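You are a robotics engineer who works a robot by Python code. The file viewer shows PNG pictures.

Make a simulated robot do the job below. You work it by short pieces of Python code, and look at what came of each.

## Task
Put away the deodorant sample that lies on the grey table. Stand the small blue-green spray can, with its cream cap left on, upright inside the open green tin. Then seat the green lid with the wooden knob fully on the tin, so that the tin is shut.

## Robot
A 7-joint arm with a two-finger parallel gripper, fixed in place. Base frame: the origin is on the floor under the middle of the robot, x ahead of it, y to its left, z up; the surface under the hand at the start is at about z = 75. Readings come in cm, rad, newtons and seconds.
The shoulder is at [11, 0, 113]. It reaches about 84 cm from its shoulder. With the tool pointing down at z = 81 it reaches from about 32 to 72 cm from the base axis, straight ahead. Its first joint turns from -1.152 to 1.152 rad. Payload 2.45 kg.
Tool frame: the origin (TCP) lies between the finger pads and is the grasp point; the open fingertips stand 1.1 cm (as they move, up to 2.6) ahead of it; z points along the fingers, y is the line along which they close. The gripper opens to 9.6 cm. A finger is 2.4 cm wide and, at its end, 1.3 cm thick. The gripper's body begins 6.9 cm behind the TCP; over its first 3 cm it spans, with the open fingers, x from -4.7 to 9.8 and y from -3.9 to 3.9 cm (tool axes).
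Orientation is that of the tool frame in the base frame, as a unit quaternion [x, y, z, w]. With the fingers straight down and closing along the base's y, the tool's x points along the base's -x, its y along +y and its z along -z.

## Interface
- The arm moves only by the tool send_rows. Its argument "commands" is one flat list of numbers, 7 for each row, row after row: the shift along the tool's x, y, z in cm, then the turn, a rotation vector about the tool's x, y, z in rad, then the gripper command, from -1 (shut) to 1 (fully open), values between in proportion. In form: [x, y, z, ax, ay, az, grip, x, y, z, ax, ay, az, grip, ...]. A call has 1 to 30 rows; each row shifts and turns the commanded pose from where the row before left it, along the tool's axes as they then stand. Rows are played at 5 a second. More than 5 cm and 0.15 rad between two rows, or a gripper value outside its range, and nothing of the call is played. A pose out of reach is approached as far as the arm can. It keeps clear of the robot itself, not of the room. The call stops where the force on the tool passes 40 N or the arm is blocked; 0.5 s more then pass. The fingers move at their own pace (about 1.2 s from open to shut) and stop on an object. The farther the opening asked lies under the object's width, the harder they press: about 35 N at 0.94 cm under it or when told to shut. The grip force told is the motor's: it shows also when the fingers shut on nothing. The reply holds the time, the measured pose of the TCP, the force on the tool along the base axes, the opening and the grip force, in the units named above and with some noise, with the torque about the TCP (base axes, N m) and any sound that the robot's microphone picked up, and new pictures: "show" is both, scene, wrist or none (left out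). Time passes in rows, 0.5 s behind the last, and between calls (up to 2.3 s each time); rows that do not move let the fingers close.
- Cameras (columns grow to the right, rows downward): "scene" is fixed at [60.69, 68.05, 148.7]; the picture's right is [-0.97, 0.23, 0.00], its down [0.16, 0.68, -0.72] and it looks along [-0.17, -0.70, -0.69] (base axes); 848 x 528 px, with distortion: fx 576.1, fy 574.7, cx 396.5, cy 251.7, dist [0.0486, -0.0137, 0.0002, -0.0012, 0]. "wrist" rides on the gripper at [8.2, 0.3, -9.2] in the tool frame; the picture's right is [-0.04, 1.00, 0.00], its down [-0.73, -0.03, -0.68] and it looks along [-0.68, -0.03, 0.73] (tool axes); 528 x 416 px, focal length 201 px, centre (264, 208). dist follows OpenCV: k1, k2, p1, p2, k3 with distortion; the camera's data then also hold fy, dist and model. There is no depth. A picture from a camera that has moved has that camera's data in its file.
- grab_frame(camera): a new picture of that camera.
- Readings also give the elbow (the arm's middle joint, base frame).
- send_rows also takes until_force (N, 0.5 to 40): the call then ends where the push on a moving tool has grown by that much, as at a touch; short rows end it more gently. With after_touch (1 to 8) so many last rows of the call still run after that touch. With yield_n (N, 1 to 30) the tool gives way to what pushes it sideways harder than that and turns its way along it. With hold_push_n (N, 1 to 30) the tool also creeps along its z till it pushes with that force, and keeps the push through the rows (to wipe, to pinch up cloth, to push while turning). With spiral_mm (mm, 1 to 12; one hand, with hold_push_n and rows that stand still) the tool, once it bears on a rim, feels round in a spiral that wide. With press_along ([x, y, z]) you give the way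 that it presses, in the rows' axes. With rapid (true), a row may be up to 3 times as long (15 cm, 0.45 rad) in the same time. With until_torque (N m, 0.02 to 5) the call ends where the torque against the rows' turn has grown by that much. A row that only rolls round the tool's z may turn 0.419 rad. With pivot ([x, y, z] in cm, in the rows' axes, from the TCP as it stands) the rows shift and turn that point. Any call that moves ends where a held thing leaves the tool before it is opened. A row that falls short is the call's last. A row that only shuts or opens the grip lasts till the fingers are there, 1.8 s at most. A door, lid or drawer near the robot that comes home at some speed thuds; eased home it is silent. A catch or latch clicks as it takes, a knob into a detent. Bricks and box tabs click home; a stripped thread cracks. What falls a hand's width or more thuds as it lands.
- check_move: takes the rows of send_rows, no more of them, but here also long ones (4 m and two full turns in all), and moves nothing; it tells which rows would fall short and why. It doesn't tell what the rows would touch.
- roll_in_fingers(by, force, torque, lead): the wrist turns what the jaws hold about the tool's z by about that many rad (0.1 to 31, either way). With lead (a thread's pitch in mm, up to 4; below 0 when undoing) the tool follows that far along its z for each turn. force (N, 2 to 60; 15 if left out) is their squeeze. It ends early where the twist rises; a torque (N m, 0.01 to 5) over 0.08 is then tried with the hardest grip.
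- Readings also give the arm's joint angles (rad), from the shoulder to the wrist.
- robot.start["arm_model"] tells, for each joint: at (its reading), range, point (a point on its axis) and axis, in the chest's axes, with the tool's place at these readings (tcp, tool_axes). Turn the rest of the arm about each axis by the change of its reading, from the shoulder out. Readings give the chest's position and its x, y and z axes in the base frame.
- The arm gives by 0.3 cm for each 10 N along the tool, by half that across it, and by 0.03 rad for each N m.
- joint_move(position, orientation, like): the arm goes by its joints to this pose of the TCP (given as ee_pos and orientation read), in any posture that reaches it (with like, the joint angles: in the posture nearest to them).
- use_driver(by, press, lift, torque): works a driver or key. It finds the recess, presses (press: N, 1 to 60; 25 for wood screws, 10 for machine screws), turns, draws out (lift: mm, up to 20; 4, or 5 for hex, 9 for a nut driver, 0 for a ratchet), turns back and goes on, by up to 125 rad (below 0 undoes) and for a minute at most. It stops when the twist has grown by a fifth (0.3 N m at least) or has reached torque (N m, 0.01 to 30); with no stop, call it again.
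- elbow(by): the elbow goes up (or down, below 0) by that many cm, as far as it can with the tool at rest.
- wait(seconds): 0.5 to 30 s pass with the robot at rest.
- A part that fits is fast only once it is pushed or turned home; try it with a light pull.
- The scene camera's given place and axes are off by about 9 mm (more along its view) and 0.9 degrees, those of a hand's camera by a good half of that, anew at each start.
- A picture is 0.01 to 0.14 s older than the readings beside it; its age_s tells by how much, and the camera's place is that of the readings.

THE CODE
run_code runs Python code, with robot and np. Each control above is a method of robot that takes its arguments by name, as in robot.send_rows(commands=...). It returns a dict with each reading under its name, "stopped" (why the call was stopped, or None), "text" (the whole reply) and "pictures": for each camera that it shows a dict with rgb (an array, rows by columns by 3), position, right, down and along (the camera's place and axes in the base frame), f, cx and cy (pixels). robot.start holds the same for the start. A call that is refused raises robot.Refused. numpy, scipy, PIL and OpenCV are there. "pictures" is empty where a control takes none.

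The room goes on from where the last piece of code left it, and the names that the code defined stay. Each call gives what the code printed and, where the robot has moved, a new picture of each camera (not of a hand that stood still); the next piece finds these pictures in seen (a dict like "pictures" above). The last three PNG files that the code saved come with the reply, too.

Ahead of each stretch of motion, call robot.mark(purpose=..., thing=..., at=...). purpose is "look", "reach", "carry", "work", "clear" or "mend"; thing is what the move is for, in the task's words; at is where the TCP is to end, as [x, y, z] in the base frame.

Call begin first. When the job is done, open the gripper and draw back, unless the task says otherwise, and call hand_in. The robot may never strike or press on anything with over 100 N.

Request:
begin()

```text
The code runs in /workdir/runs/start0.
t: 0.0
ee_pos: [41.87, 5.56, 120.69]
orientation: [0.0, 1.0, -0.001, 0.001]
ft_force: [0.0, -0.2, 0.3]
moment: [0.03, 0.02, 0.01]
width: 9.62
grip_force: 0.1
joint angles: [-0.169, -0.037, 0.01, 1.803, 0.0, 1.375, 0.178]
elbow: [12.28, 0.18, 144.91]
chest position: [11.02, 0.03, 113.04]
chest axes: [[1.0, -0.0002, 0.0], [0.0002, 1.0, 0.0], [0.0, 0.0, 1.0]]
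at 0 s; pictures: scene, wrist
```

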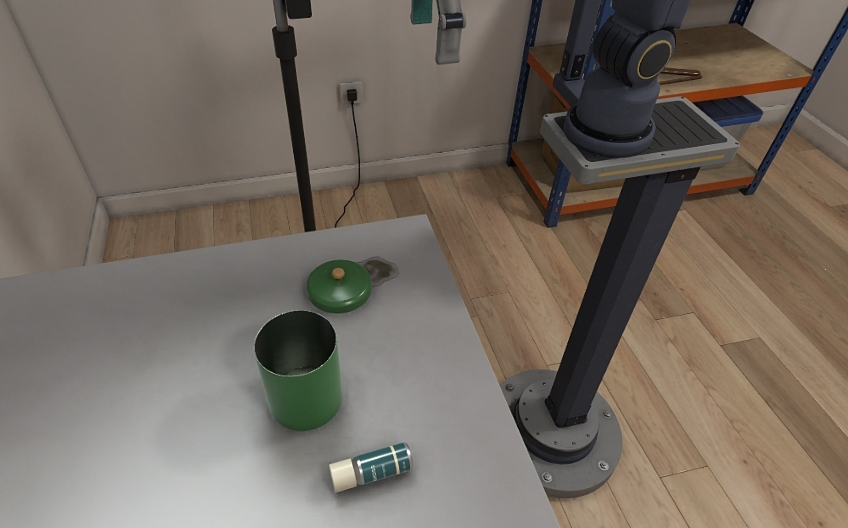

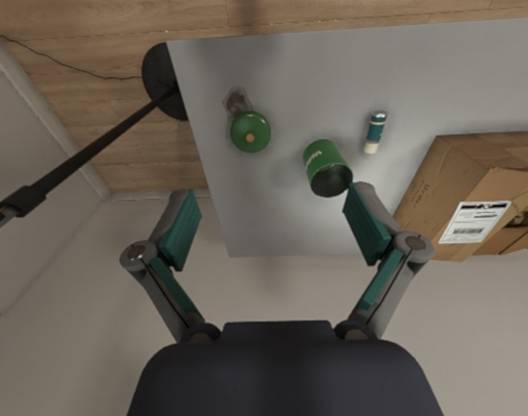

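```python
import cv2, json
from PIL import Image
print(robot.start.keys())
for k,v in robot.start.items():
    if k not in('pictures',): print(k, v)
for n,p in robot.start['pictures'].items():
    print(n,{k:(v if k!='rgb' else v.shape) for k,v in p.items()})
S=robot.start['pictures']['scene']; W=robot.start['pictures']['wrist']
def crop(p,x0,y0,x1,y1,s,fn):
    im=p['rgb'] if isinstance(p,dict) else p
    c=cv2.resize(np.ascontiguousarray(im[y0:y1,x0:x1]),None,fx=s,fy=s,interpolation=cv2.INTER_CUBIC)
    Image.fromarray(c).save(fn)
crop(S,230,240,430,440,5,'a.png')
crop(S,310,420,430,510,8,'b.png')
crop(W,210,80,410,220,5,'c.png')
```

```text
dict_keys(['stopped', 'text', 't', 'ee_pos', 'orientation', 'ft_force', 'moment', 'width', 'grip_force', 'joint angles', 'elbow', 'chest position', 'chest axes', 'pictures', 'arm_model'])
stopped None
text t: 0.0
ee_pos: [41.87, 5.56, 120.69]
orientation: [0.0, 1.0, -0.001, 0.001]
ft_force: [0.0, -0.2, 0.3]
moment: [0.03, 0.02, 0.01]
width: 9.62
grip_force: 0.1
joint angles: [-0.169, -0.037, 0.01, 1.803, 0.0, 1.375, 0.178]
elbow: [12.28, 0.18, 144.91]
chest position: [11.02, 0.03, 113.04]
chest axes: [[1.0, -0.0002, 0.0], [0.0002, 1.0, 0.0], [0.0, 0.0, 1.0]]
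t 0.0
ee_pos [41.87, 5.56, 120.69]
orientation [0.0, 1.0, -0.001, 0.001]
ft_force [0.0, -0.2, 0.3]
moment [0.03, 0.02, 0.01]
width 9.62
grip_force 0.1
joint angles [-0.169, -0.037, 0.01, 1.803, 0.0, 1.375, 0.178]
elbow [12.28, 0.18, 144.91]
chest position [11.02, 0.03, 113.04]
chest axes [[1.0, -0.0002, 0.0], [0.0002, 1.0, 0.0], [0.0, 0.0, 1.0]]
arm_model {'at': [-0.16877, -0.03648, 0.00977, 1.80293, 0.00035, 1.37497, 0.17855], 'range': [[-1.11701, 1.11701], [-1.46608, 2.05949], [-2.56563, 2.56563], [0.03491, 2.56563], [-2.86234, 2.86234], [-2.00713, 2.00713], [-3.00197, 3.00197]], 'point': [[0.0, 0.0, -11.6], [0.0, 0.0, 0.0], [-0.35, -0.06, 9.67], [1.57, 0.3, 32.32], [11.3, 2.05, 33.19], [30.83, 5.57, 29.26], [30.83, 5.57, 22.76]], 'axis': [[0.0, 0.0, -1.0], [-0.168, 0.9858, 0.0], [-0.036, -0.0061, 0.9993], [-0.1775, 0.9841, -0.0004], [0.9653, 0.1741, -0.1945], [-0.1774, 0.9841, 0.0], [0.0, 0.0, -1.0]], 'slides': [False, False, False, False, False, False, False], 'tcp': [30.83, 5.57, 7.6], 'tool_axes': [[-1.0, 0.0001, 0.0], [0.0001, 1.0, 0.0], [0.0, 0.0, -1.0]]}
scene {'position': array([ 60.69,  68.05, 148.7 ]), 'right': array([-0.9732,  0.2298,  0.    ]), 'down': array([ 0.1596,  0.6761, -0.7193]), 'along': array([-0.1653, -0.7   , -0.6947]), 'f': 576.1, 'cx': 396.5, 'cy': 251.7, 'fy': 574.7, 'dist': array([ 0.0486, -0.0137,  0.0002, -0.0012,  0.    ]), 'model': 'radial', 'age_s': 0.074, 'rgb': (528, 848, 3)}
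wrist {'position': array([ 33.76,   5.99, 129.71]), 'right': array([0.0419, 0.9991, 0.0011]), 'down': array([ 0.7331, -0.0314,  0.6793]), 'along': array([ 0.6787, -0.0276, -0.7338]), 'f': 201.0, 'cx': 264.0, 'cy': 208.0, 'age_s': 0.046, 'rgb': (416, 528, 3)}
at 0 s; pictures: a.png, b.png, c.png
```

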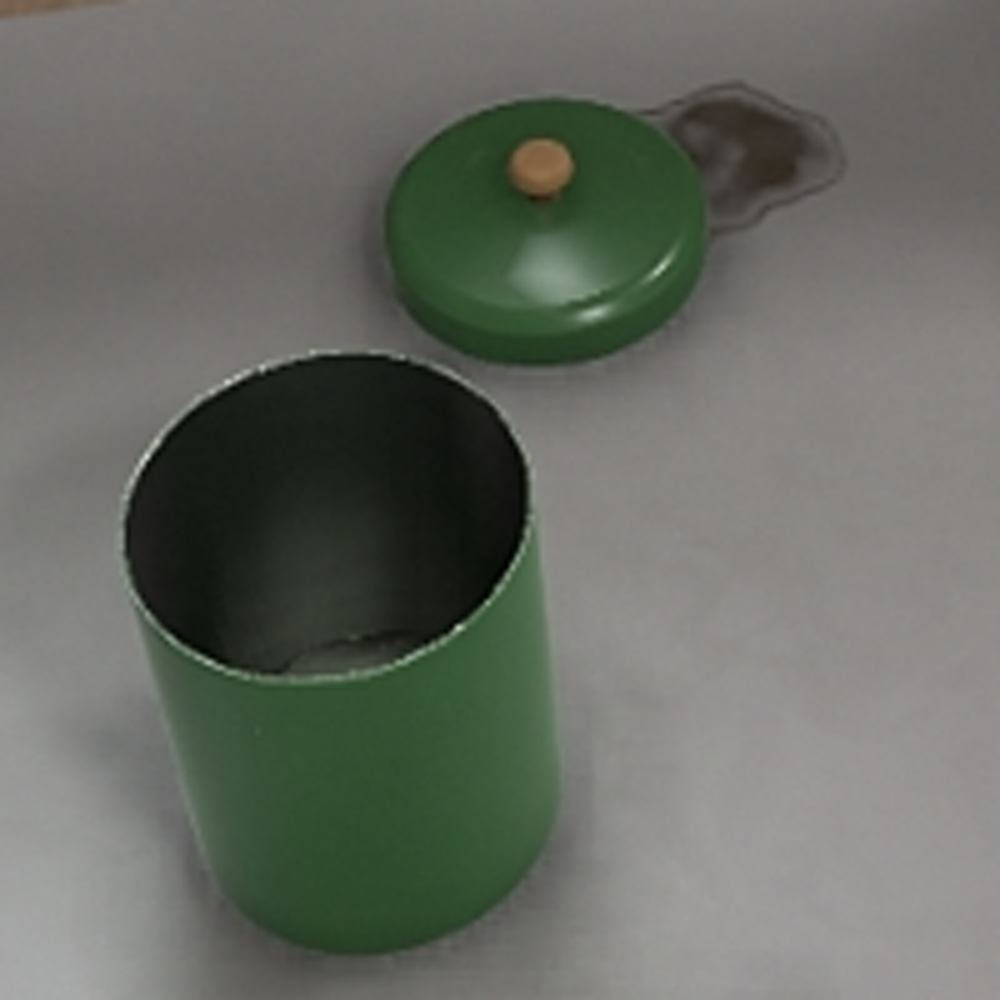

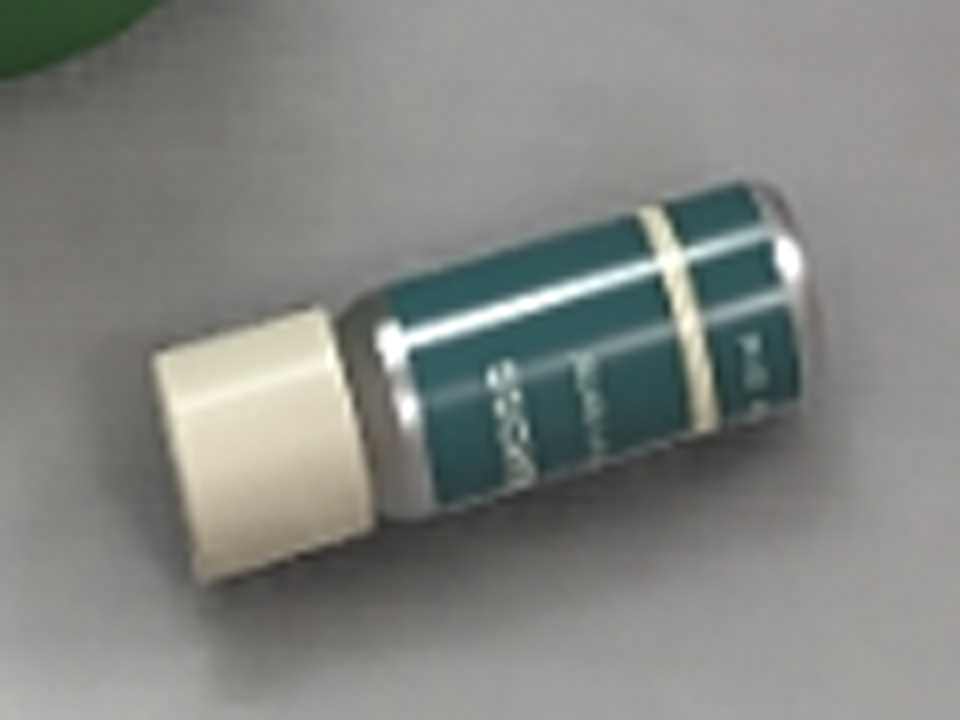

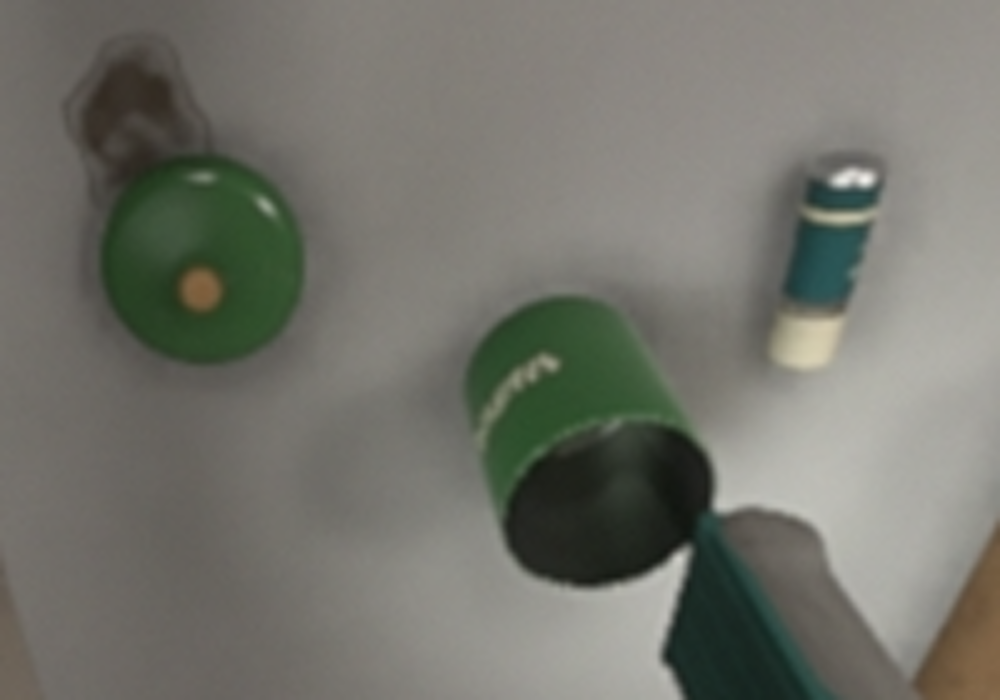

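```python
from scipy.spatial.transform import Rotation as Rot
from scipy.optimize import least_squares
np.set_printoptions(precision=3,suppress=True)
def KD(p):
    K=np.array([[p['f'],0,p['cx']],[0,p.get('fy',p['f']),p['cy']],[0,0,1.]])
    return K,np.array(p.get('dist',np.zeros(5)),float)
def RM(p): return np.array([p['right'],p['down'],p['along']],float)
def ray(p,u,v):
    K,D=KD(p)
    x=cv2.undistortPoints(np.array([[[u,v]]],float),K,D)[0,0]
    d=RM(p).T@np.array([x[0],x[1],1]); return d/np.linalg.norm(d)
def onz(p,u,v,z):
    d=ray(p,u,v); o=np.array(p['position']); return o+d*(z-o[2])/d[2]
def proj(p,P):
    K,D=KD(p); P=np.atleast_2d(P).astype(float)
    Q=(P-np.array(p['position']))@RM(p).T
    return cv2.projectPoints(Q,np.zeros(3),np.zeros(3),K,D)[0][:,0]
def tri(obs):
    A=np.zeros((3,3));b=np.zeros(3)
    for p,u,v in obs:
        d=ray(p,u,v);M=np.eye(3)-np.outer(d,d);A+=M;b+=M@np.array(p['position'])
    X=np.linalg.solve(A,b)
    return X,[np.linalg.norm(np.cross(X-np.array(p['position']),ray(p,u,v))) for p,u,v in obs]
def cc(x0,y0,s,u,v): return (x0+(u+.5)/s-.5,y0+(v+.5)/s-.5)
print('knob',tri([(S,*cc(230,240,5,541,167)),(W,*cc(210,80,5,201,289))]))
print('rim c',tri([(S,*cc(230,240,5,328,516)),(W,*cc(210,80,5,608,501))]))
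print('cap',tri([(S,*cc(310,420,8,262,443)),(W,*cc(210,80,5,808,338))]))
print('stain',tri([(S,*cc(230,240,5,845,160)),(W,*cc(210,80,5,140,35))]))
print('table corner',tri([(S,427,214),(W,167,42)]))
print('can ends',onz(S,*cc(310,420,8,178,470),76.7),onz(S,*cc(310,420,8,812,290),76.7))
print('can ends W',onz(W,*cc(210,80,5,802,362),76.7),onz(W,*cc(210,80,5,848,165),76.7))
print('box',[onz(W,u,v,75) for u,v in [(437,135),(392,213),(527,132)]])
print('box top',[onz(W,490,168,z) for z in (85,90,95,100)])
```

```text
knob (array([55.014,  1.585, 80.115]), [np.float64(0.07836015284730216), np.float64(0.07836015284732467)])
rim c (array([62.878, 21.265, 88.918]), [np.float64(0.07841991654232423), np.float64(0.07841991654233808)])
cap (array([59.933, 34.415, 78.015]), [np.float64(0.2276915656026043), np.float64(0.22769156560259973)])
stain (array([44.37 , -0.467, 75.911]), [np.float64(0.24669104947424342), np.float64(0.2466910494742465)])
table corner (array([ 35.649, -13.667,  76.626]), [np.float64(0.3236337322603356), np.float64(0.3236337322603465)])
can ends [61.083 34.034 76.7  ] [50.553 33.478 76.7  ]
can ends W [62.294 35.184 76.7  ] [51.576 34.109 76.7  ]
box [array([58.81 , 53.113, 75.   ]), array([89.037, 52.424, 75.   ]), array([58.998, 77.422, 75.   ])]
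box top [array([63.64, 62.77, 85.  ]), array([60.298, 56.421, 90.   ]), array([56.957, 50.071, 95.   ]), array([ 53.615,  43.721, 100.   ])]
at 0 s; pictures: none, as the robot has not moved
```

```python
def avg(cam,n=6):
    ims=[];pos=[];Rs=[]
    for i in range(n):
        r=robot.grab_frame(camera=cam); p=r['pictures'][cam]; ims.append(p['rgb'].astype(float)); pos.append(p['position']); Rs.append(RM(p))
    p=dict(p); p['rgb']=np.clip(np.mean(ims,0),0,255).round().astype(np.uint8); p['position']=np.mean(pos,0)
    M=np.mean(Rs,0); U,_,Vt=np.linalg.svd(M); M=U@Vt
    p['right'],p['down'],p['along']=M
    return p,r
S0,r=avg('scene'); W0,r=avg('wrist')
print(r['text'], W0['position'])
crop(W0,0,0,528,416,2.5,'a.png')
crop(S0,250,0,500,100,4,'b.png')
AM=robot.start['arm_model']; CH=np.array(robot.start['chest position'])
q0=np.array(AM['at']); PT=np.array(AM['point']); AX=np.array(AM['axis']); AX/=np.linalg.norm(AX,axis=1)[:,None]; RG=np.array(AM['range'])
def fk(q,allp=False):
    R=np.eye(3);t=np.zeros(3);pts=[]
    for i in range(7):
        pts.append(R@PT[i]+t+CH)
        Ri=Rot.from_rotvec(AX[i]*(q[i]-q0[i])).as_matrix()
        t=t+R@(PT[i]-Ri@PT[i]); R=R@Ri
    p=R@np.array(AM['tcp'])+t+CH; Rt=R@np.array(AM['tool_axes']).T
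    return (p,Rt,np.array(pts)) if allp else (p,Rt)
def ik(p,R,qi,w=0.05):
    def f(q):
        a,B=fk(q); return np.r_[a-p,20*Rot.from_matrix(B@R.T).as_rotvec(),w*(q-qi)]
    s=least_squares(f,np.clip(qi,RG[:,0]+1e-3,RG[:,1]-1e-3),bounds=(RG[:,0],RG[:,1]))
    return s.x,np.linalg.norm(s.fun[:6])
print(fk(q0))
```

```text
taken [ 33.76   5.99 129.71]
(array([ 41.85,   5.6 , 120.64]), array([[-1.,  0.,  0.],
       [ 0.,  1.,  0.],
       [ 0.,  0., -1.]]))
at 0 s; pictures: a.png, b.png
```

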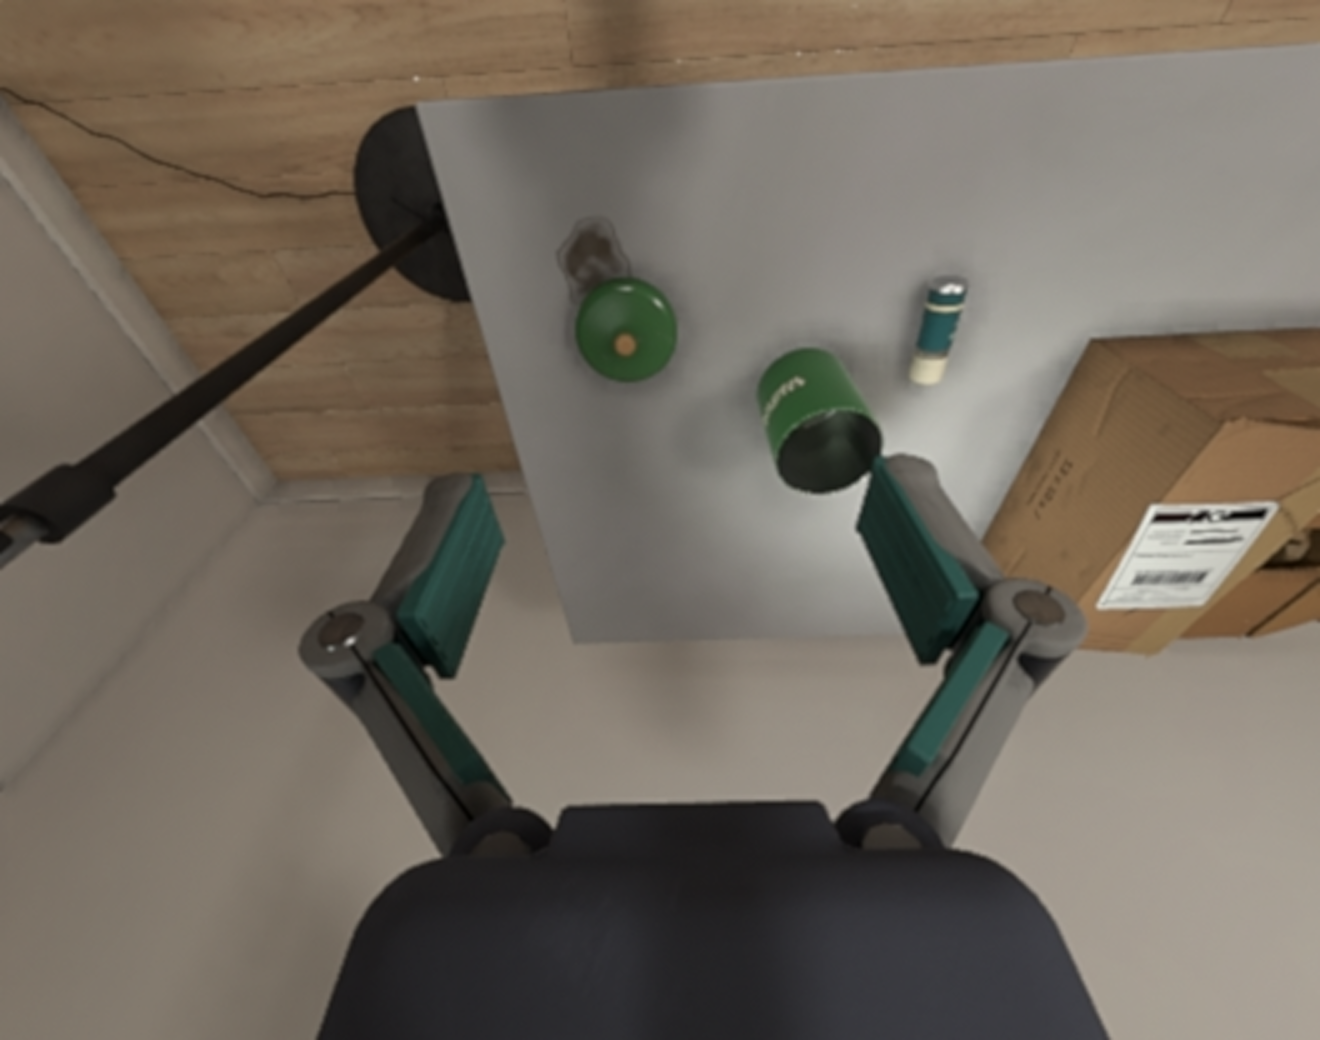

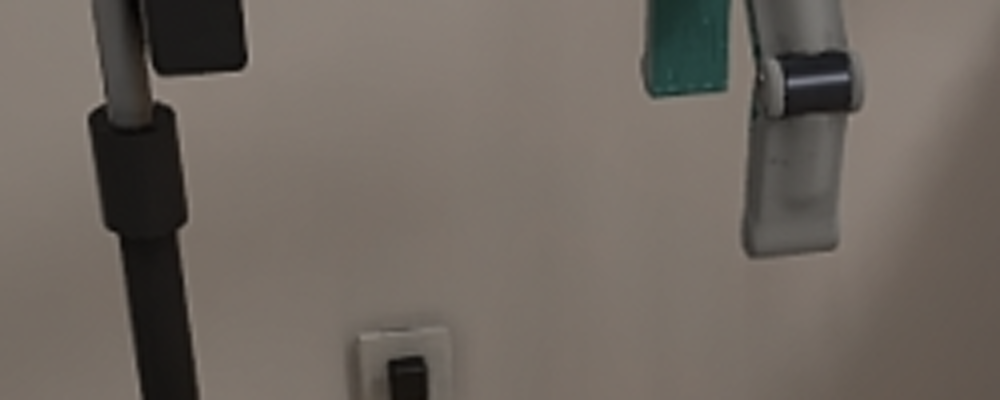

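```python
def pose(r): return np.array(r['ee_pos'],float),Rot.from_quat(r['orientation']).as_matrix()
P0,R0=pose(robot.start)
Wt=dict(W0); Wt['position']=R0.T@(W0['position']-P0); Wt['right'],Wt['down'],Wt['along']=RM(W0)@R0
print(Wt['position'],RM(Wt))
def onax(p,u,v,k,val):
    d=ray(p,u,v); o=np.array(p['position']); return o+d*(val-o[k])/d[k]
for nm,(u,v),x in [('Ltip near',(478,475),1.1),('Ltip far',(505,540),-1.1),('Rtip near',(878,458),1.1),('Rtip far',(857,525),-1.1),('Lpad base near',(412,618),1.1),('Lpad base far',(453,675),-1.1),('Rpad base near',(962,598),1.1),('Rpad base far',(922,660),-1.1),('Lknuckle',(340,630),1.4),('Rknuckle',(1040,607),1.4),('Lkn out',(299,650),1.4),('Rkn out',(1085,625),1.4),('Lroot',(497,852),1.6),('Rroot',(892,842),1.6)]:
    print(nm,onax(Wt,*cc(0,0,2.5,u,v),0,x))
print('stand collar',tri([(S0,*cc(250,0,4,140,170)),(W0,*cc(0,0,2.5,60,500))]))
# edge extraction along normals of a predicted curve
from scipy.ndimage import map_coordinates,gaussian_filter
def circ(c,r,n=72,a0=0,a1=2*np.pi):
    a=np.linspace(a0,a1,n,endpoint=False); return np.c_[c[0]+r*np.cos(a),c[1]+r*np.sin(a),np.full(n,c[2])]
def draw(p,curves,x0,y0,x1,y1,s,fn,pts=None):
    c=cv2.resize(np.ascontiguousarray(p['rgb'][y0:y1,x0:x1]),None,fx=s,fy=s,interpolation=cv2.INTER_CUBIC)
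    for C in curves:
        for u,v in proj(p,C): cv2.circle(c,(int(round((u-x0+.5)*s-.5)),int(round((v-y0+.5)*s-.5))),1,(255,0,0),-1)
    if pts is not None:
        for u,v in pts: cv2.circle(c,(int(round((u-x0+.5)*s-.5)),int(round((v-y0+.5)*s-.5))),1,(255,255,0),-1)
    Image.fromarray(c).save(fn)
rimS=[cc(230,240,5,*a) for a in [(124,535),(140,470),(200,403),(260,370),(340,351),(400,356),(470,387),(520,445),(532,500),(515,570),(460,628),(390,665),(300,680),(220,668),(160,630),(130,580)]]
rimW=[cc(210,80,5,*a) for a in [(502,520),(520,468),(570,432),(640,417),(690,435),(714,482),(660,568),(590,586),(530,570)]]
for z in (88,88.5,89,89.5):
  for p,pts in((S0,rimS),(W0,rimW)):
    X=np.array([onz(p,u,v,z) for u,v in pts])
    s=least_squares(lambda c:np.hypot(X[:,0]-c[0],X[:,1]-c[1])-c[2],[62,21,5]); print(z,s.x,np.std(s.fun))
botS=[cc(230,240,5,*a) for a in [(215,880),(260,925),(310,947),(370,954),(440,940),(500,905),(545,850)]]
botW=[cc(210,80,5,*a) for a in [(467,375),(485,333),(520,307),(565,295),(610,305)]]
for z in (75,75.5,76):
  for p,pts in((S0,botS),(W0,botW)):
    X=np.array([onz(p,u,v,z) for u,v in pts])
    s=least_squares(lambda c:np.hypot(X[:,0]-c[0],X[:,1]-c[1])-5.15,[62,21]); print('b',z,s.x,np.std(s.fun))
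```

```text
[ 8.092  0.412 -9.037] [[-0.042  0.999 -0.003]
 [-0.735 -0.033 -0.678]
 [-0.677 -0.026  0.735]]
Ltip near [ 1.1   -4.129  0.338]
Ltip far [-1.1   -4.063  0.391]
Rtip near [1.1   5.16  0.444]
Rtip far [-1.1    5.19   0.529]
Lpad base near [ 1.1   -4.202 -3.736]
Lpad base far [-1.1   -4.252 -3.551]
Rpad base near [ 1.1    5.281 -3.641]
Rpad base far [-1.1    5.343 -3.478]
Lknuckle [ 1.4   -5.13  -4.166]
Rknuckle [ 1.4    6.201 -4.095]
Lkn out [ 1.4   -5.622 -4.53 ]
Rkn out [ 1.4    6.683 -4.456]
Lroot [ 1.6 -1.7 -7.4]
Rroot [ 1.6    2.709 -7.364]
stand collar (array([ 56.694, -40.75 , 100.7  ]), [np.float64(0.18812860447412752), np.float64(0.18812860447412644)])
88 [62.917 20.242  5.284] 0.04126755742962646
88 [63.862 21.652  5.195] 0.0816958488088631
88.5 [62.899 20.635  5.24 ] 0.04092762697303894
88.5 [63.501 21.464  5.133] 0.080716517128105
89 [62.88  21.029  5.196] 0.04058769651645367
89 [63.14  21.276  5.07 ] 0.07973718544734688
89.5 [62.862 21.423  5.153] 0.040247766059866845
89.5 [62.78  21.089  5.008] 0.07875785376658684
b 75 [62.935 20.597] 0.0441433777832513
b 75 [63.622 21.508] 0.0497962031557066
b 75.5 [62.914 20.877] 0.036412225994563174
b 75.5 [63.401 21.392] 0.05487895932504279
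b 76 [62.893 21.156] 0.029561821651915603
b 76 [63.179 21.277] 0.061450328435653345
at 0 s; pictures: none, as the robot has not moved
```

```python
RD=np.diag([-1.,1,-1])
def Rz(d): return Rot.from_euler('z',d,degrees=True).as_matrix()
def Ry(d): return Rot.from_euler('y',d,degrees=True).as_matrix()
def Rx(d): return Rot.from_euler('x',d,degrees=True).as_matrix()
def TR(yaw,pitch):
    # camera on the far side; heading yaw; pitch>0: fingers point outward along heading
    return Rz(yaw)@Ry(-pitch)@Rz(180)@RD
def rows_from(P,R,seq):
    out=[]
    for p,Rn,g in seq:
        p=np.array(p,float)
        out.append(list(R.T@(p-P))+list(Rot.from_matrix(R.T@Rn).as_rotvec())+[g]); P,R=p,Rn
    return np.array(out)
def chk(P,R,seq):
    try: return robot.check_move(commands=[float(x) for x in rows_from(P,R,seq).ravel()])['text']
    except robot.Refused as e: return 'REF '+str(e)
for th,x in ((-55,60),(-40,60),(-20,56.5),(-15,56.5),(-10,56.5),(-5,56.5)):
    print(th,chk(P0,R0,[((50,20,108),Rz(92)@RD,1),((x,34,92),TR(4,th),1),((x,34,78.5),TR(4,th),1)]))
for xy,yaw in (((56,34),4),((52,34),4),((50,33),30),((54,36),40),((50,26),35)):
    print(xy,yaw,chk(P0,R0,[((50,20,108),Rz(92)@RD,1),((56.5,34,92),TR(4,-8),1),((56.5,34,78.5),TR(4,-8),1),((55,34,86),TR(4,10),1),((*xy,87),TR(yaw,82),1),((*xy,81.5),TR(yaw,82),1),((*xy,87),TR(yaw,0),1)]))
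```

```text
-55 would fall short: row 2, 3 (row 2: the arm is stretched; short by 9.5 cm and 0.733 rad; no clear posture reaches the last pose from here)
-40 would fall short: row 2, 3 (row 2: the arm is stretched; short by 7.7 cm and 0.576 rad; no clear posture reaches the last pose from here)
-20 would fall short: row 2, 3 (row 2: the arm is stretched; short by 0.9 cm and 0.052 rad; no clear posture reaches the last pose from here; it does with the tool turned by [0.367, -0.349, -0.122] rad about the base axes)
-15 would fall short: row 3 (row 3: the arm is stretched; short by 3.3 cm and 0.0 rad; no clear posture reaches the last pose from here; it does with the tool turned by [0.192, -0.175, -0.052] rad about the base axes)
-10 every row is in reach
-5 every row is in reach
(56, 34) 4 every row is in reach
(52, 34) 4 every row is in reach
(50, 33) 30 every row is in reach
(54, 36) 40 every row is in reach
(50, 26) 35 every row is in reach
at 0 s; pictures: scene, wrist
```

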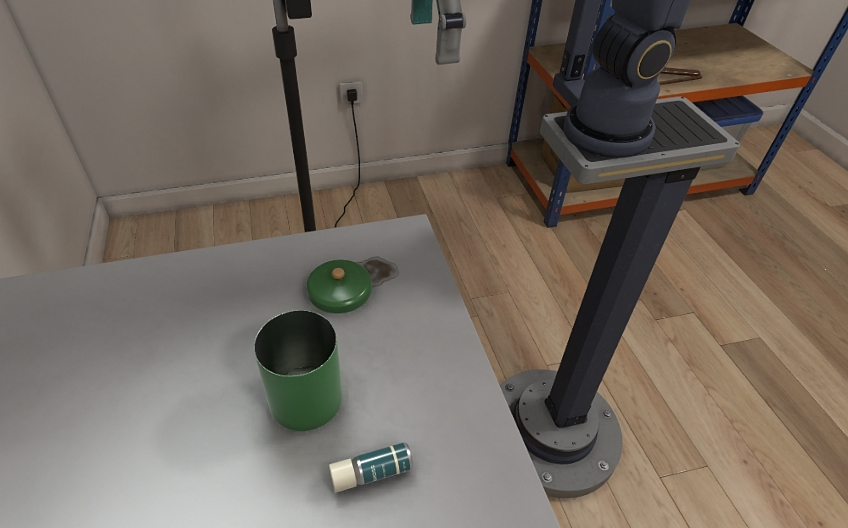

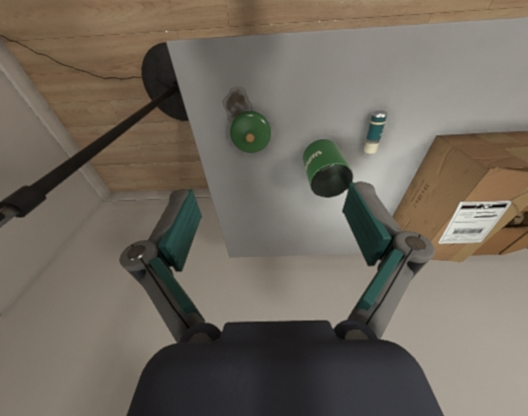

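```python
from scipy.spatial.transform import Slerp
def sim(q,P,R,seq,n=20):
    out=[]
    for p,Rn in seq:
        sl=Slerp([0,1],Rot.from_matrix([R,Rn])); tr=np.zeros(7); me=0; mx=0
        for t in np.linspace(0,1,n+1)[1:]:
            qn,e=ik(P+(np.array(p)-P)*t,sl(t).as_matrix(),q); tr+=abs(qn-q); mx=max(mx,abs(qn-q).max()); q=qn; me=max(me,e)
        P,R=np.array(p,float),Rn
        out.append((q,me,mx,fk(q,True)[2][[3,5]]))
    return out
o=sim(q0,P0,R0,[((50,20,108),Rz(92)@RD),((57.5,34,90),TR(4,-8)),((56.5,34,78.5),TR(4,-8))])
for a in o: print(a[0],round(a[1],2),round(a[2],2),a[3].ravel())
qg=o[-1][0]
for xy,yaw in (((56,34),4),((52,34),4),((56,34),20),((54,36),40),((50,26),35)):
    print(xy,yaw)
    for a in sim(qg,np.array((56.5,34,78.5)),TR(4,-8),[((56,34,84),TR(4,10)),((*xy,85),TR(yaw,82)),((*xy,81.5),TR(yaw,82)),((*xy,87),TR(yaw,0)),((63,21,102),TR(yaw,0))]):
        print('  ',a[0],round(a[1],2),round(a[2],2),a[3].ravel())
```

```text
[-0.271  0.449  0.273  1.618 -0.132  1.092 -1.026] 0.0 0.06 [ 26.632   5.151 140.918  50.     20.    129.66 ]
[-0.435  1.307  0.54   0.698 -0.459  1.337 -2.446] 0.0 0.1 [ 39.213  14.697 119.137  60.507  34.21  111.449]
[-0.467  1.53   0.511  0.619 -0.488  1.186 -2.459] 0.0 0.01 [ 39.261  15.791 111.954  59.507  34.21   99.949]
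(56, 34) 4
   [-0.492  1.156  0.349  1.233 -0.643  0.724 -2.119] 0.0 0.05 [ 37.503  15.297 123.656  52.248  33.738 105.331]
   [-1.117  1.387 -0.215  1.596 -2.109  1.166 -0.029] 0.0 0.56 [ 25.661  28.706 116.279  34.603  32.504  88.015]
   [-1.107  1.492 -0.205  1.497 -2.097  1.176 -0.029] 0.0 0.01 [ 25.99   28.718 112.882  34.603  32.504  84.514]
   [-0.342  1.249  0.673  1.043 -0.74   1.068 -2.207] 0.0 0.25 [ 39.888  12.167 121.191  56.     34.    108.66 ]
   [-0.052  1.013  0.764  1.003 -0.648  1.337 -2.516] 0.0 0.02 [ 39.296   3.425 128.405  63.     21.    123.66 ]
(52, 34) 4
   [-0.492  1.156  0.349  1.233 -0.643  0.724 -2.119] 0.0 0.05 [ 37.503  15.297 123.656  52.248  33.738 105.331]
   [-1.117  1.357 -0.103  1.685 -2.104  1.293 -0.035] 0.0 0.6 [ 25.34   28.75  117.194  30.603  32.504  88.015]
   [-1.112  1.463 -0.098  1.588 -2.099  1.301 -0.029] 0.0 0.01 [ 25.574  28.923 113.757  30.603  32.504  84.514]
   [-0.318  1.174  0.698  1.259 -0.792  0.983 -2.068] 0.0 0.22 [ 39.484  11.294 123.529  52.     34.    108.66 ]
   [-0.038  1.025  0.803  1.003 -0.682  1.348 -2.502] 0.0 0.03 [ 39.472   3.122 128.142  63.     21.    123.66 ]
(56, 34) 20
   [-0.492  1.156  0.349  1.233 -0.643  0.724 -2.119] 0.0 0.05 [ 37.503  15.297 123.656  52.248  33.738 105.331]
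   [-1.117  1.393 -0.332  1.744  0.646 -1.214 -2.888] 0.0 1.01 [ 25.945  28.573 116.15   35.844  26.664  88.015]
   [-1.103  1.496 -0.316  1.647  0.67  -1.226 -2.895] 0.0 0.01 [ 26.376  28.513 112.802  35.844  26.664  84.514]
   [-0.77   1.163 -0.259  1.043  0.29   0.967 -2.992] 0.0 0.13 [ 33.522  20.876 123.349  56.     34.    108.66 ]
   [-0.267  0.915  0.25   1.003 -0.208  1.246 -3.002] 0.0 0.04 [ 37.06    7.867 130.58   63.     21.    123.66 ]
(54, 36) 40
   [-0.492  1.156  0.349  1.233 -0.643  0.724 -2.119] 0.0 0.05 [ 37.503  15.297 123.656  52.248  33.738 105.331]
   [-1.116  1.434 -0.451  1.81   0.255 -1.379 -2.683] 0.0 0.27 [ 26.284  28.498 114.967  37.569  22.213  88.015]
   [-1.097  1.533 -0.426  1.713  0.287 -1.385 -2.701] 0.0 0.01 [ 26.789  28.257 111.727  37.569  22.213  84.514]
   [-0.503  1.174  0.402  1.067 -0.45   0.98  -2.911] 0.0 0.16 [ 37.4    15.808 123.153  54.     36.    108.66 ]
   [ 0.071  1.177  1.202  1.003 -1.043  1.496 -3.002] 0.0 0.09 [ 41.286   0.478 124.48   63.     21.    123.66 ]
(50, 26) 35
   [-0.492  1.156  0.349  1.233 -0.643  0.724 -2.119] 0.0 0.05 [ 37.503  15.297 123.656  52.248  33.738 105.331]
   [-1.104  1.482 -0.45   2.103  0.336 -1.662 -2.572] 0.0 0.29 [ 26.645  28.365 113.405  32.43   13.697  88.015]
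   [-1.084  1.579 -0.416  2.001  0.369 -1.665 -2.591] 0.0 0.01 [ 27.086  27.978 110.22   32.43   13.697  84.514]
   [-1.093  1.072 -0.768  1.608 -2.211 -0.864 -0.667] 0.0 0.77 [ 26.198  25.126 126.714  50.     26.    108.66 ]
   [-0.758  1.054 -0.892  1.003 -2.38  -1.376 -0.585] 0.0 0.05 [ 33.476  18.33  127.461  63.     21.    123.66 ]
at 0 s; pictures: none, as the robot has not moved
```

```python
def G(w): return float(np.clip(w/9.6*2-1,-1,1))
def prof(n,a=0.25):
    t=np.linspace(0,1,1001); v=np.minimum(1,np.minimum(t,1-t)/a); s=np.cumsum(v); s=(s-s[0])/(s[-1]-s[0])
    return np.interp(np.linspace(0,1,n+1)[1:],t,s)
def bez(C,s):
    C=[np.array(c,float) for c in C]
    while len(C)>1: C=[a+(b-a)*s for a,b in zip(C[:-1],C[1:])]
    return C[0]
st=dict(P=P0,R=R0,g=1.0); log=[]
def path(C,Rn,g,n,a=0.25,rs=(0,1),gs=(0,1),Rf=None,frm=None):
    P,R,g0=frm or (st['P'],st['R'],st['g'])
    sl=Slerp([0,1],Rot.from_matrix([R,Rn])); out=[]
    for s in prof(n,a):
        u=float(np.clip((s-rs[0])/(rs[1]-rs[0]),0,1)); w=float(np.clip((s-gs[0])/(gs[1]-gs[0]),0,1))
        out.append((bez([P]+list(C),s),Rf(u) if Rf else sl(u).as_matrix(),g0+(g-g0)*w))
    return out
def play(seq,**k):
    rw=rows_from(st['P'],st['R'],seq)
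    r=robot.send_rows(commands=[float(x) for x in rw.ravel()],**k)
    P,R=pose(r); log.append(r)
    if r['stopped']: st.update(P=P,R=R,g=seq[-1][2])
    else: st.update(P=np.array(seq[-1][0],float),R=seq[-1][1],g=seq[-1][2])
    print(r['text']); print('err',P-seq[-1][0],Rot.from_matrix(R@seq[-1][1].T).as_rotvec())
    return r
Rg=TR(4,-8); can0=np.array([56.4,34.0,77.5])
hov=can0-Rg[:,2]*12
seq=path([hov-Rg[:,2]*14+np.array([-5,-3,0]),hov],Rg,G(7),29,a=0.2,Rf=lambda u:Rz(4*u)@Ry(8*u*u)@Rz(180*u)@RD)
rw=rows_from(st['P'],st['R'],seq); print(np.linalg.norm(rw[:,:3],axis=1).max(),np.linalg.norm(rw[:,3:6],axis=1).max())
t=chk(st['P'],st['R'],seq); print(t)
if 'every row' in t:
    robot.mark(purpose='reach',thing='small blue-green spray can',at=[56.6,34.0,78.8])
    r=play(seq)
    S1,_=avg('scene'); W1,_=avg('wrist'); r1=r
    crop(W1,0,0,528,416,2.5,'a.png')
```

```text
2.5990288522846106 0.13878104916336584
every row is in reach
t: 6.2
ee_pos: [57.91, 34.12, 89.35]
orientation: [0.997, 0.035, -0.069, 0.003]
ft_force: [0.0, 0.4, -0.4]
moment: [0.0, 0.01, 0.02]
width: 6.99
grip_force: 0.1
joint angles: [-0.435, 1.351, 0.59, 0.637, -0.515, 1.367, -2.445]
elbow: [39.26, 14.74, 117.88]
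joints allow a turn about the tool's z of: [5.76, -0.524]
chest position: [11.02, 0.03, 113.04]
chest axes: [[1.0, 0.0, 0.0], [0.0, 1.0, 0.0], [0.0, 0.0, 1.0]]
err [-0.156  0.004 -0.033] [-0.001 -0.001  0.   ]
at 6 s; pictures: scene, wrist, a.png
```

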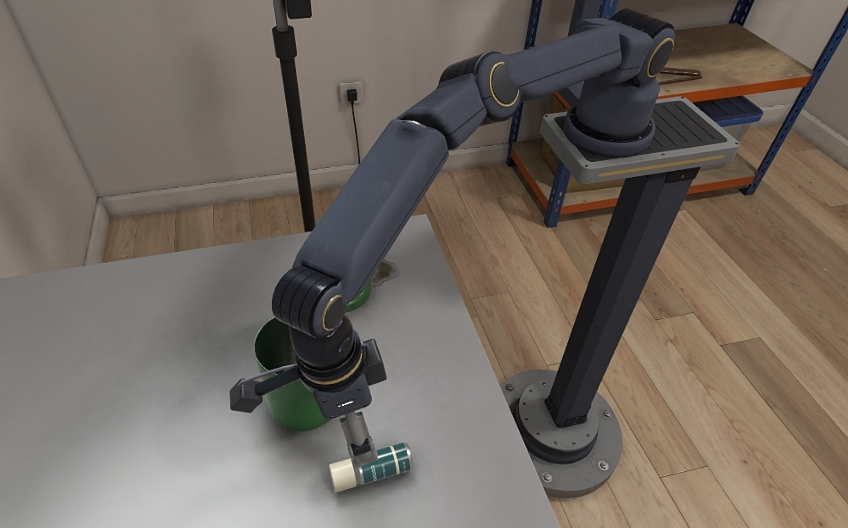

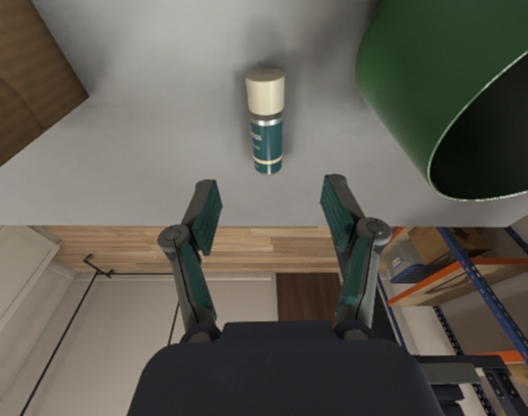

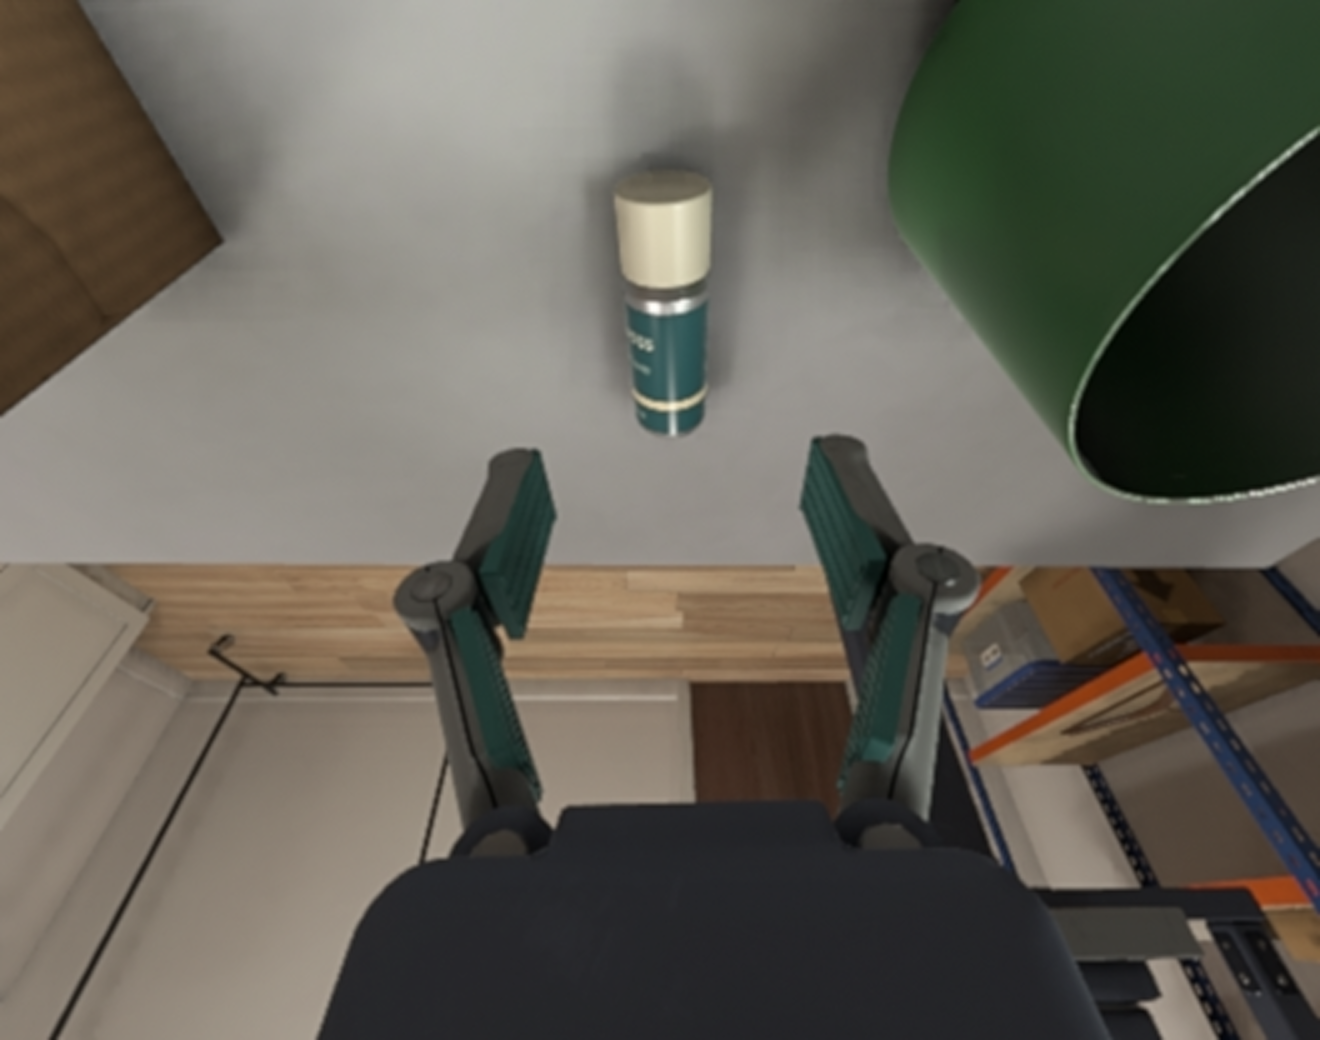

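```python
crop(W1,215,55,315,185,8,'a.png')
crop(W1,340,0,528,240,5,'b.png')
crop(S1,220,300,420,480,6,'c.png')
P1,R1=pose(r1)
print(R1.T@(W1['position']-P1), RM(W1)@R1)
```

```text
[ 8.318  0.348 -9.294] [[-0.04   0.999  0.   ]
 [-0.732 -0.029 -0.68 ]
 [-0.68  -0.027  0.733]]
at 6 s; pictures: a.png, b.png, c.png
```

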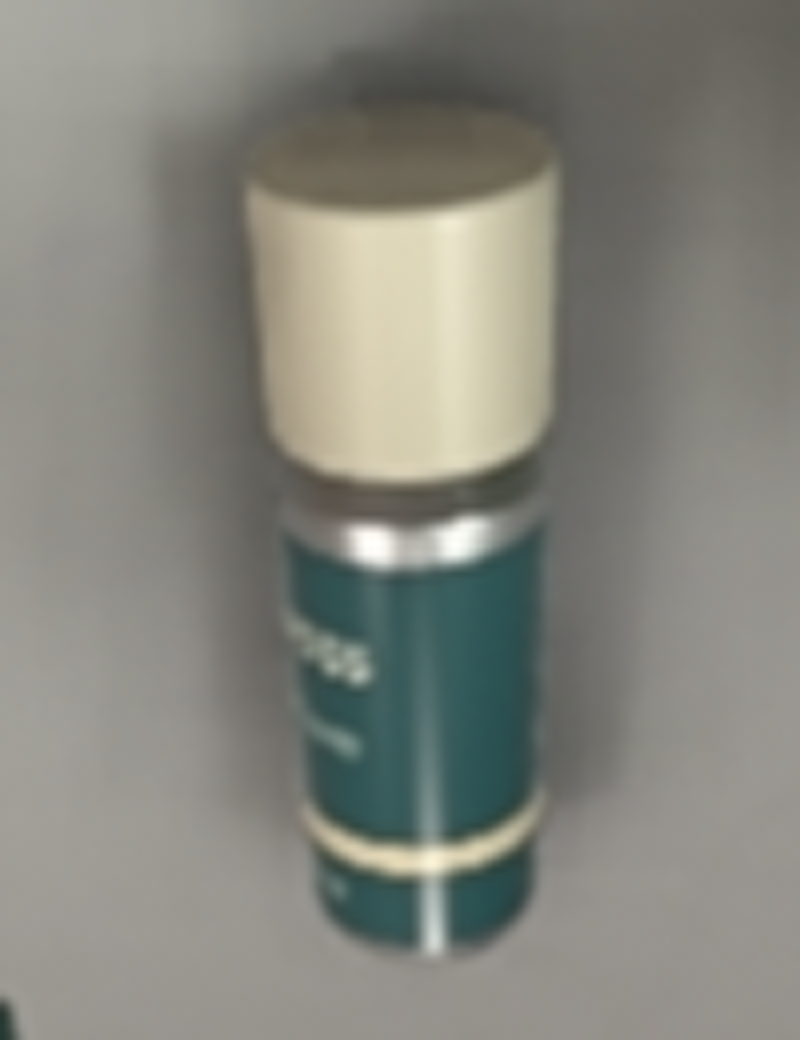

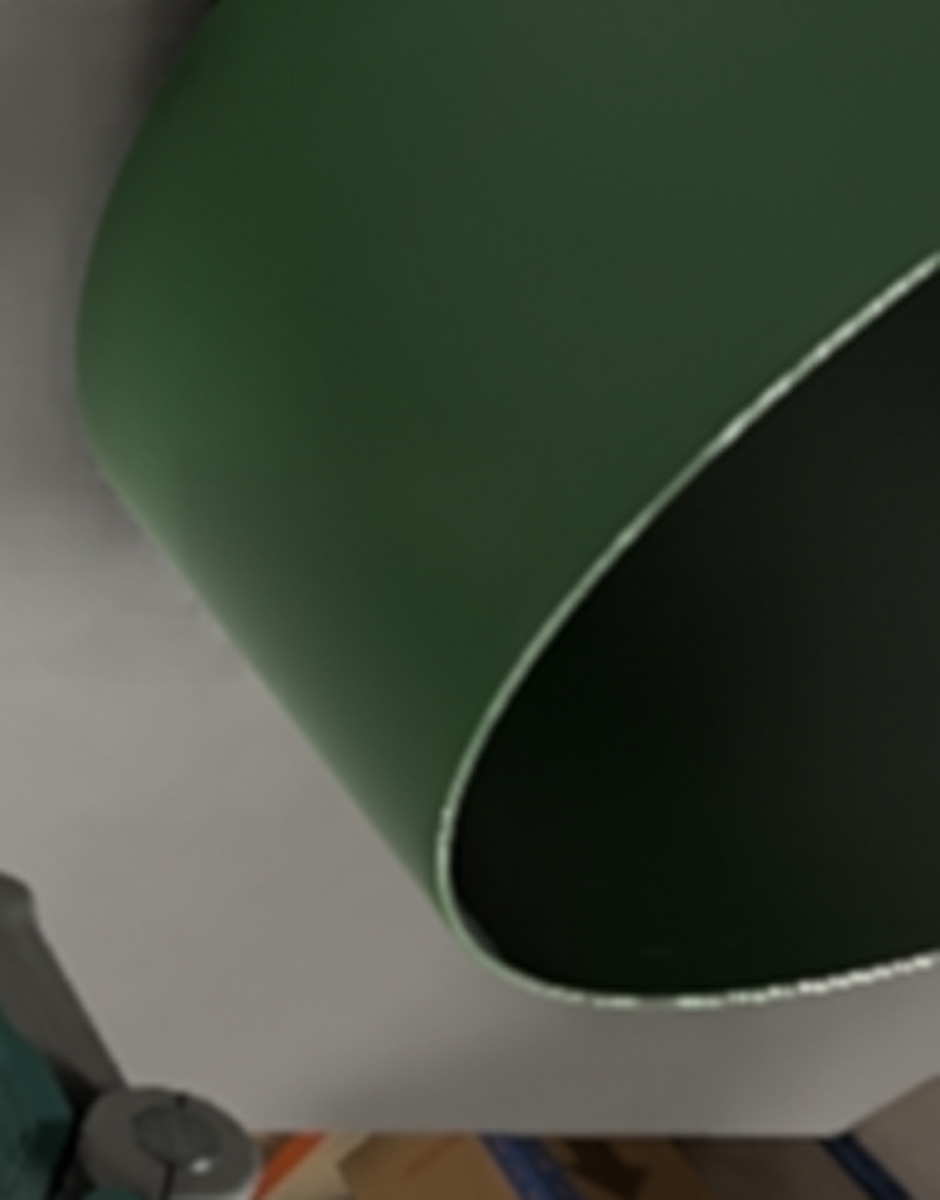

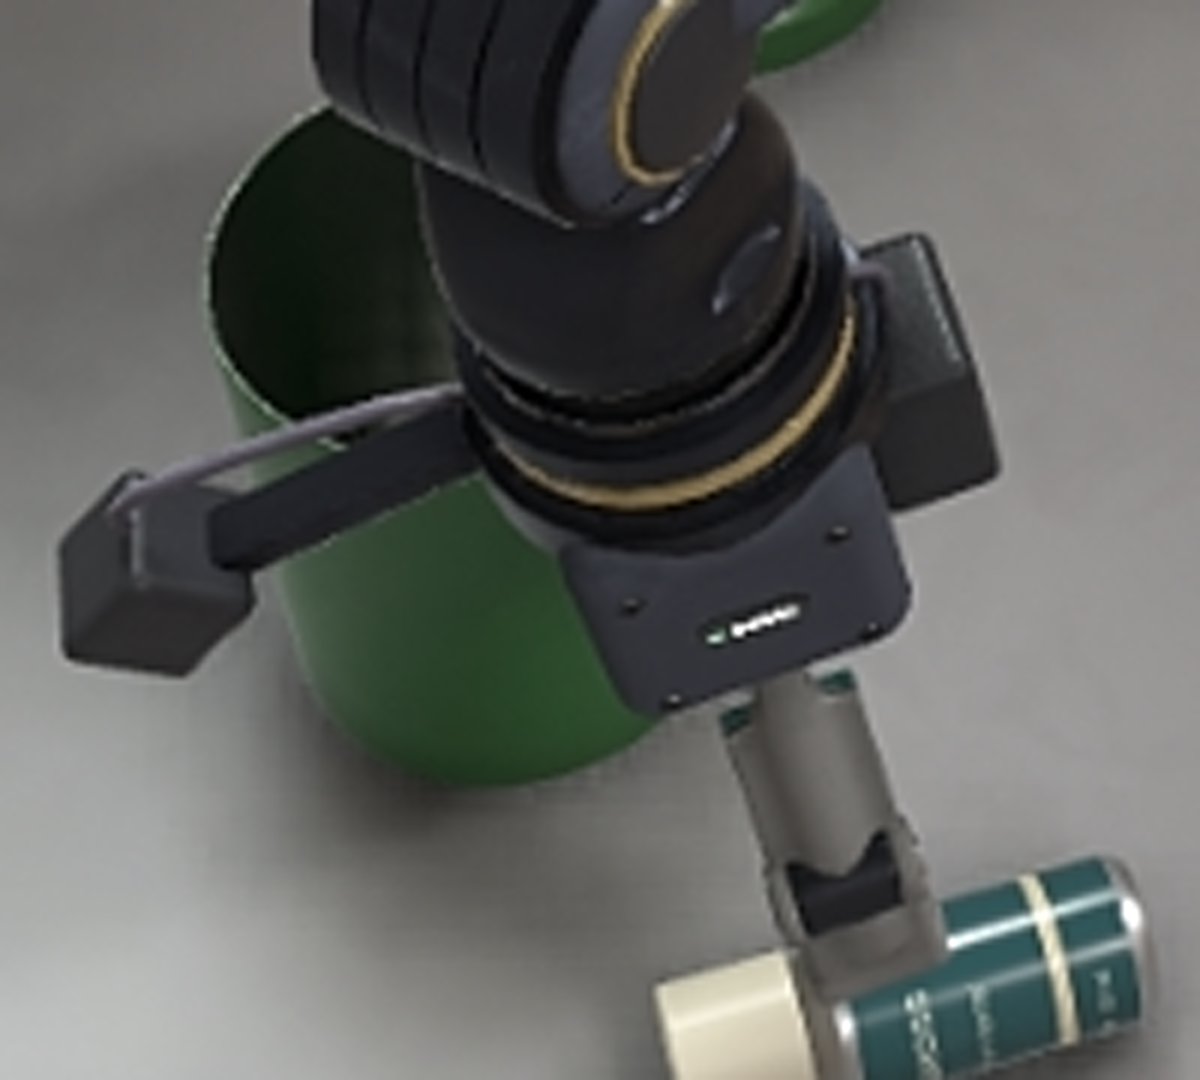

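```python
crop(W1,150,160,400,280,6,'d.png')
crop(W0,110,170,440,290,5,'e.png')
crop(S0,400,0,480,70,12,'f.png')
```

```text
at 6 s; pictures: d.png, e.png, f.png
```

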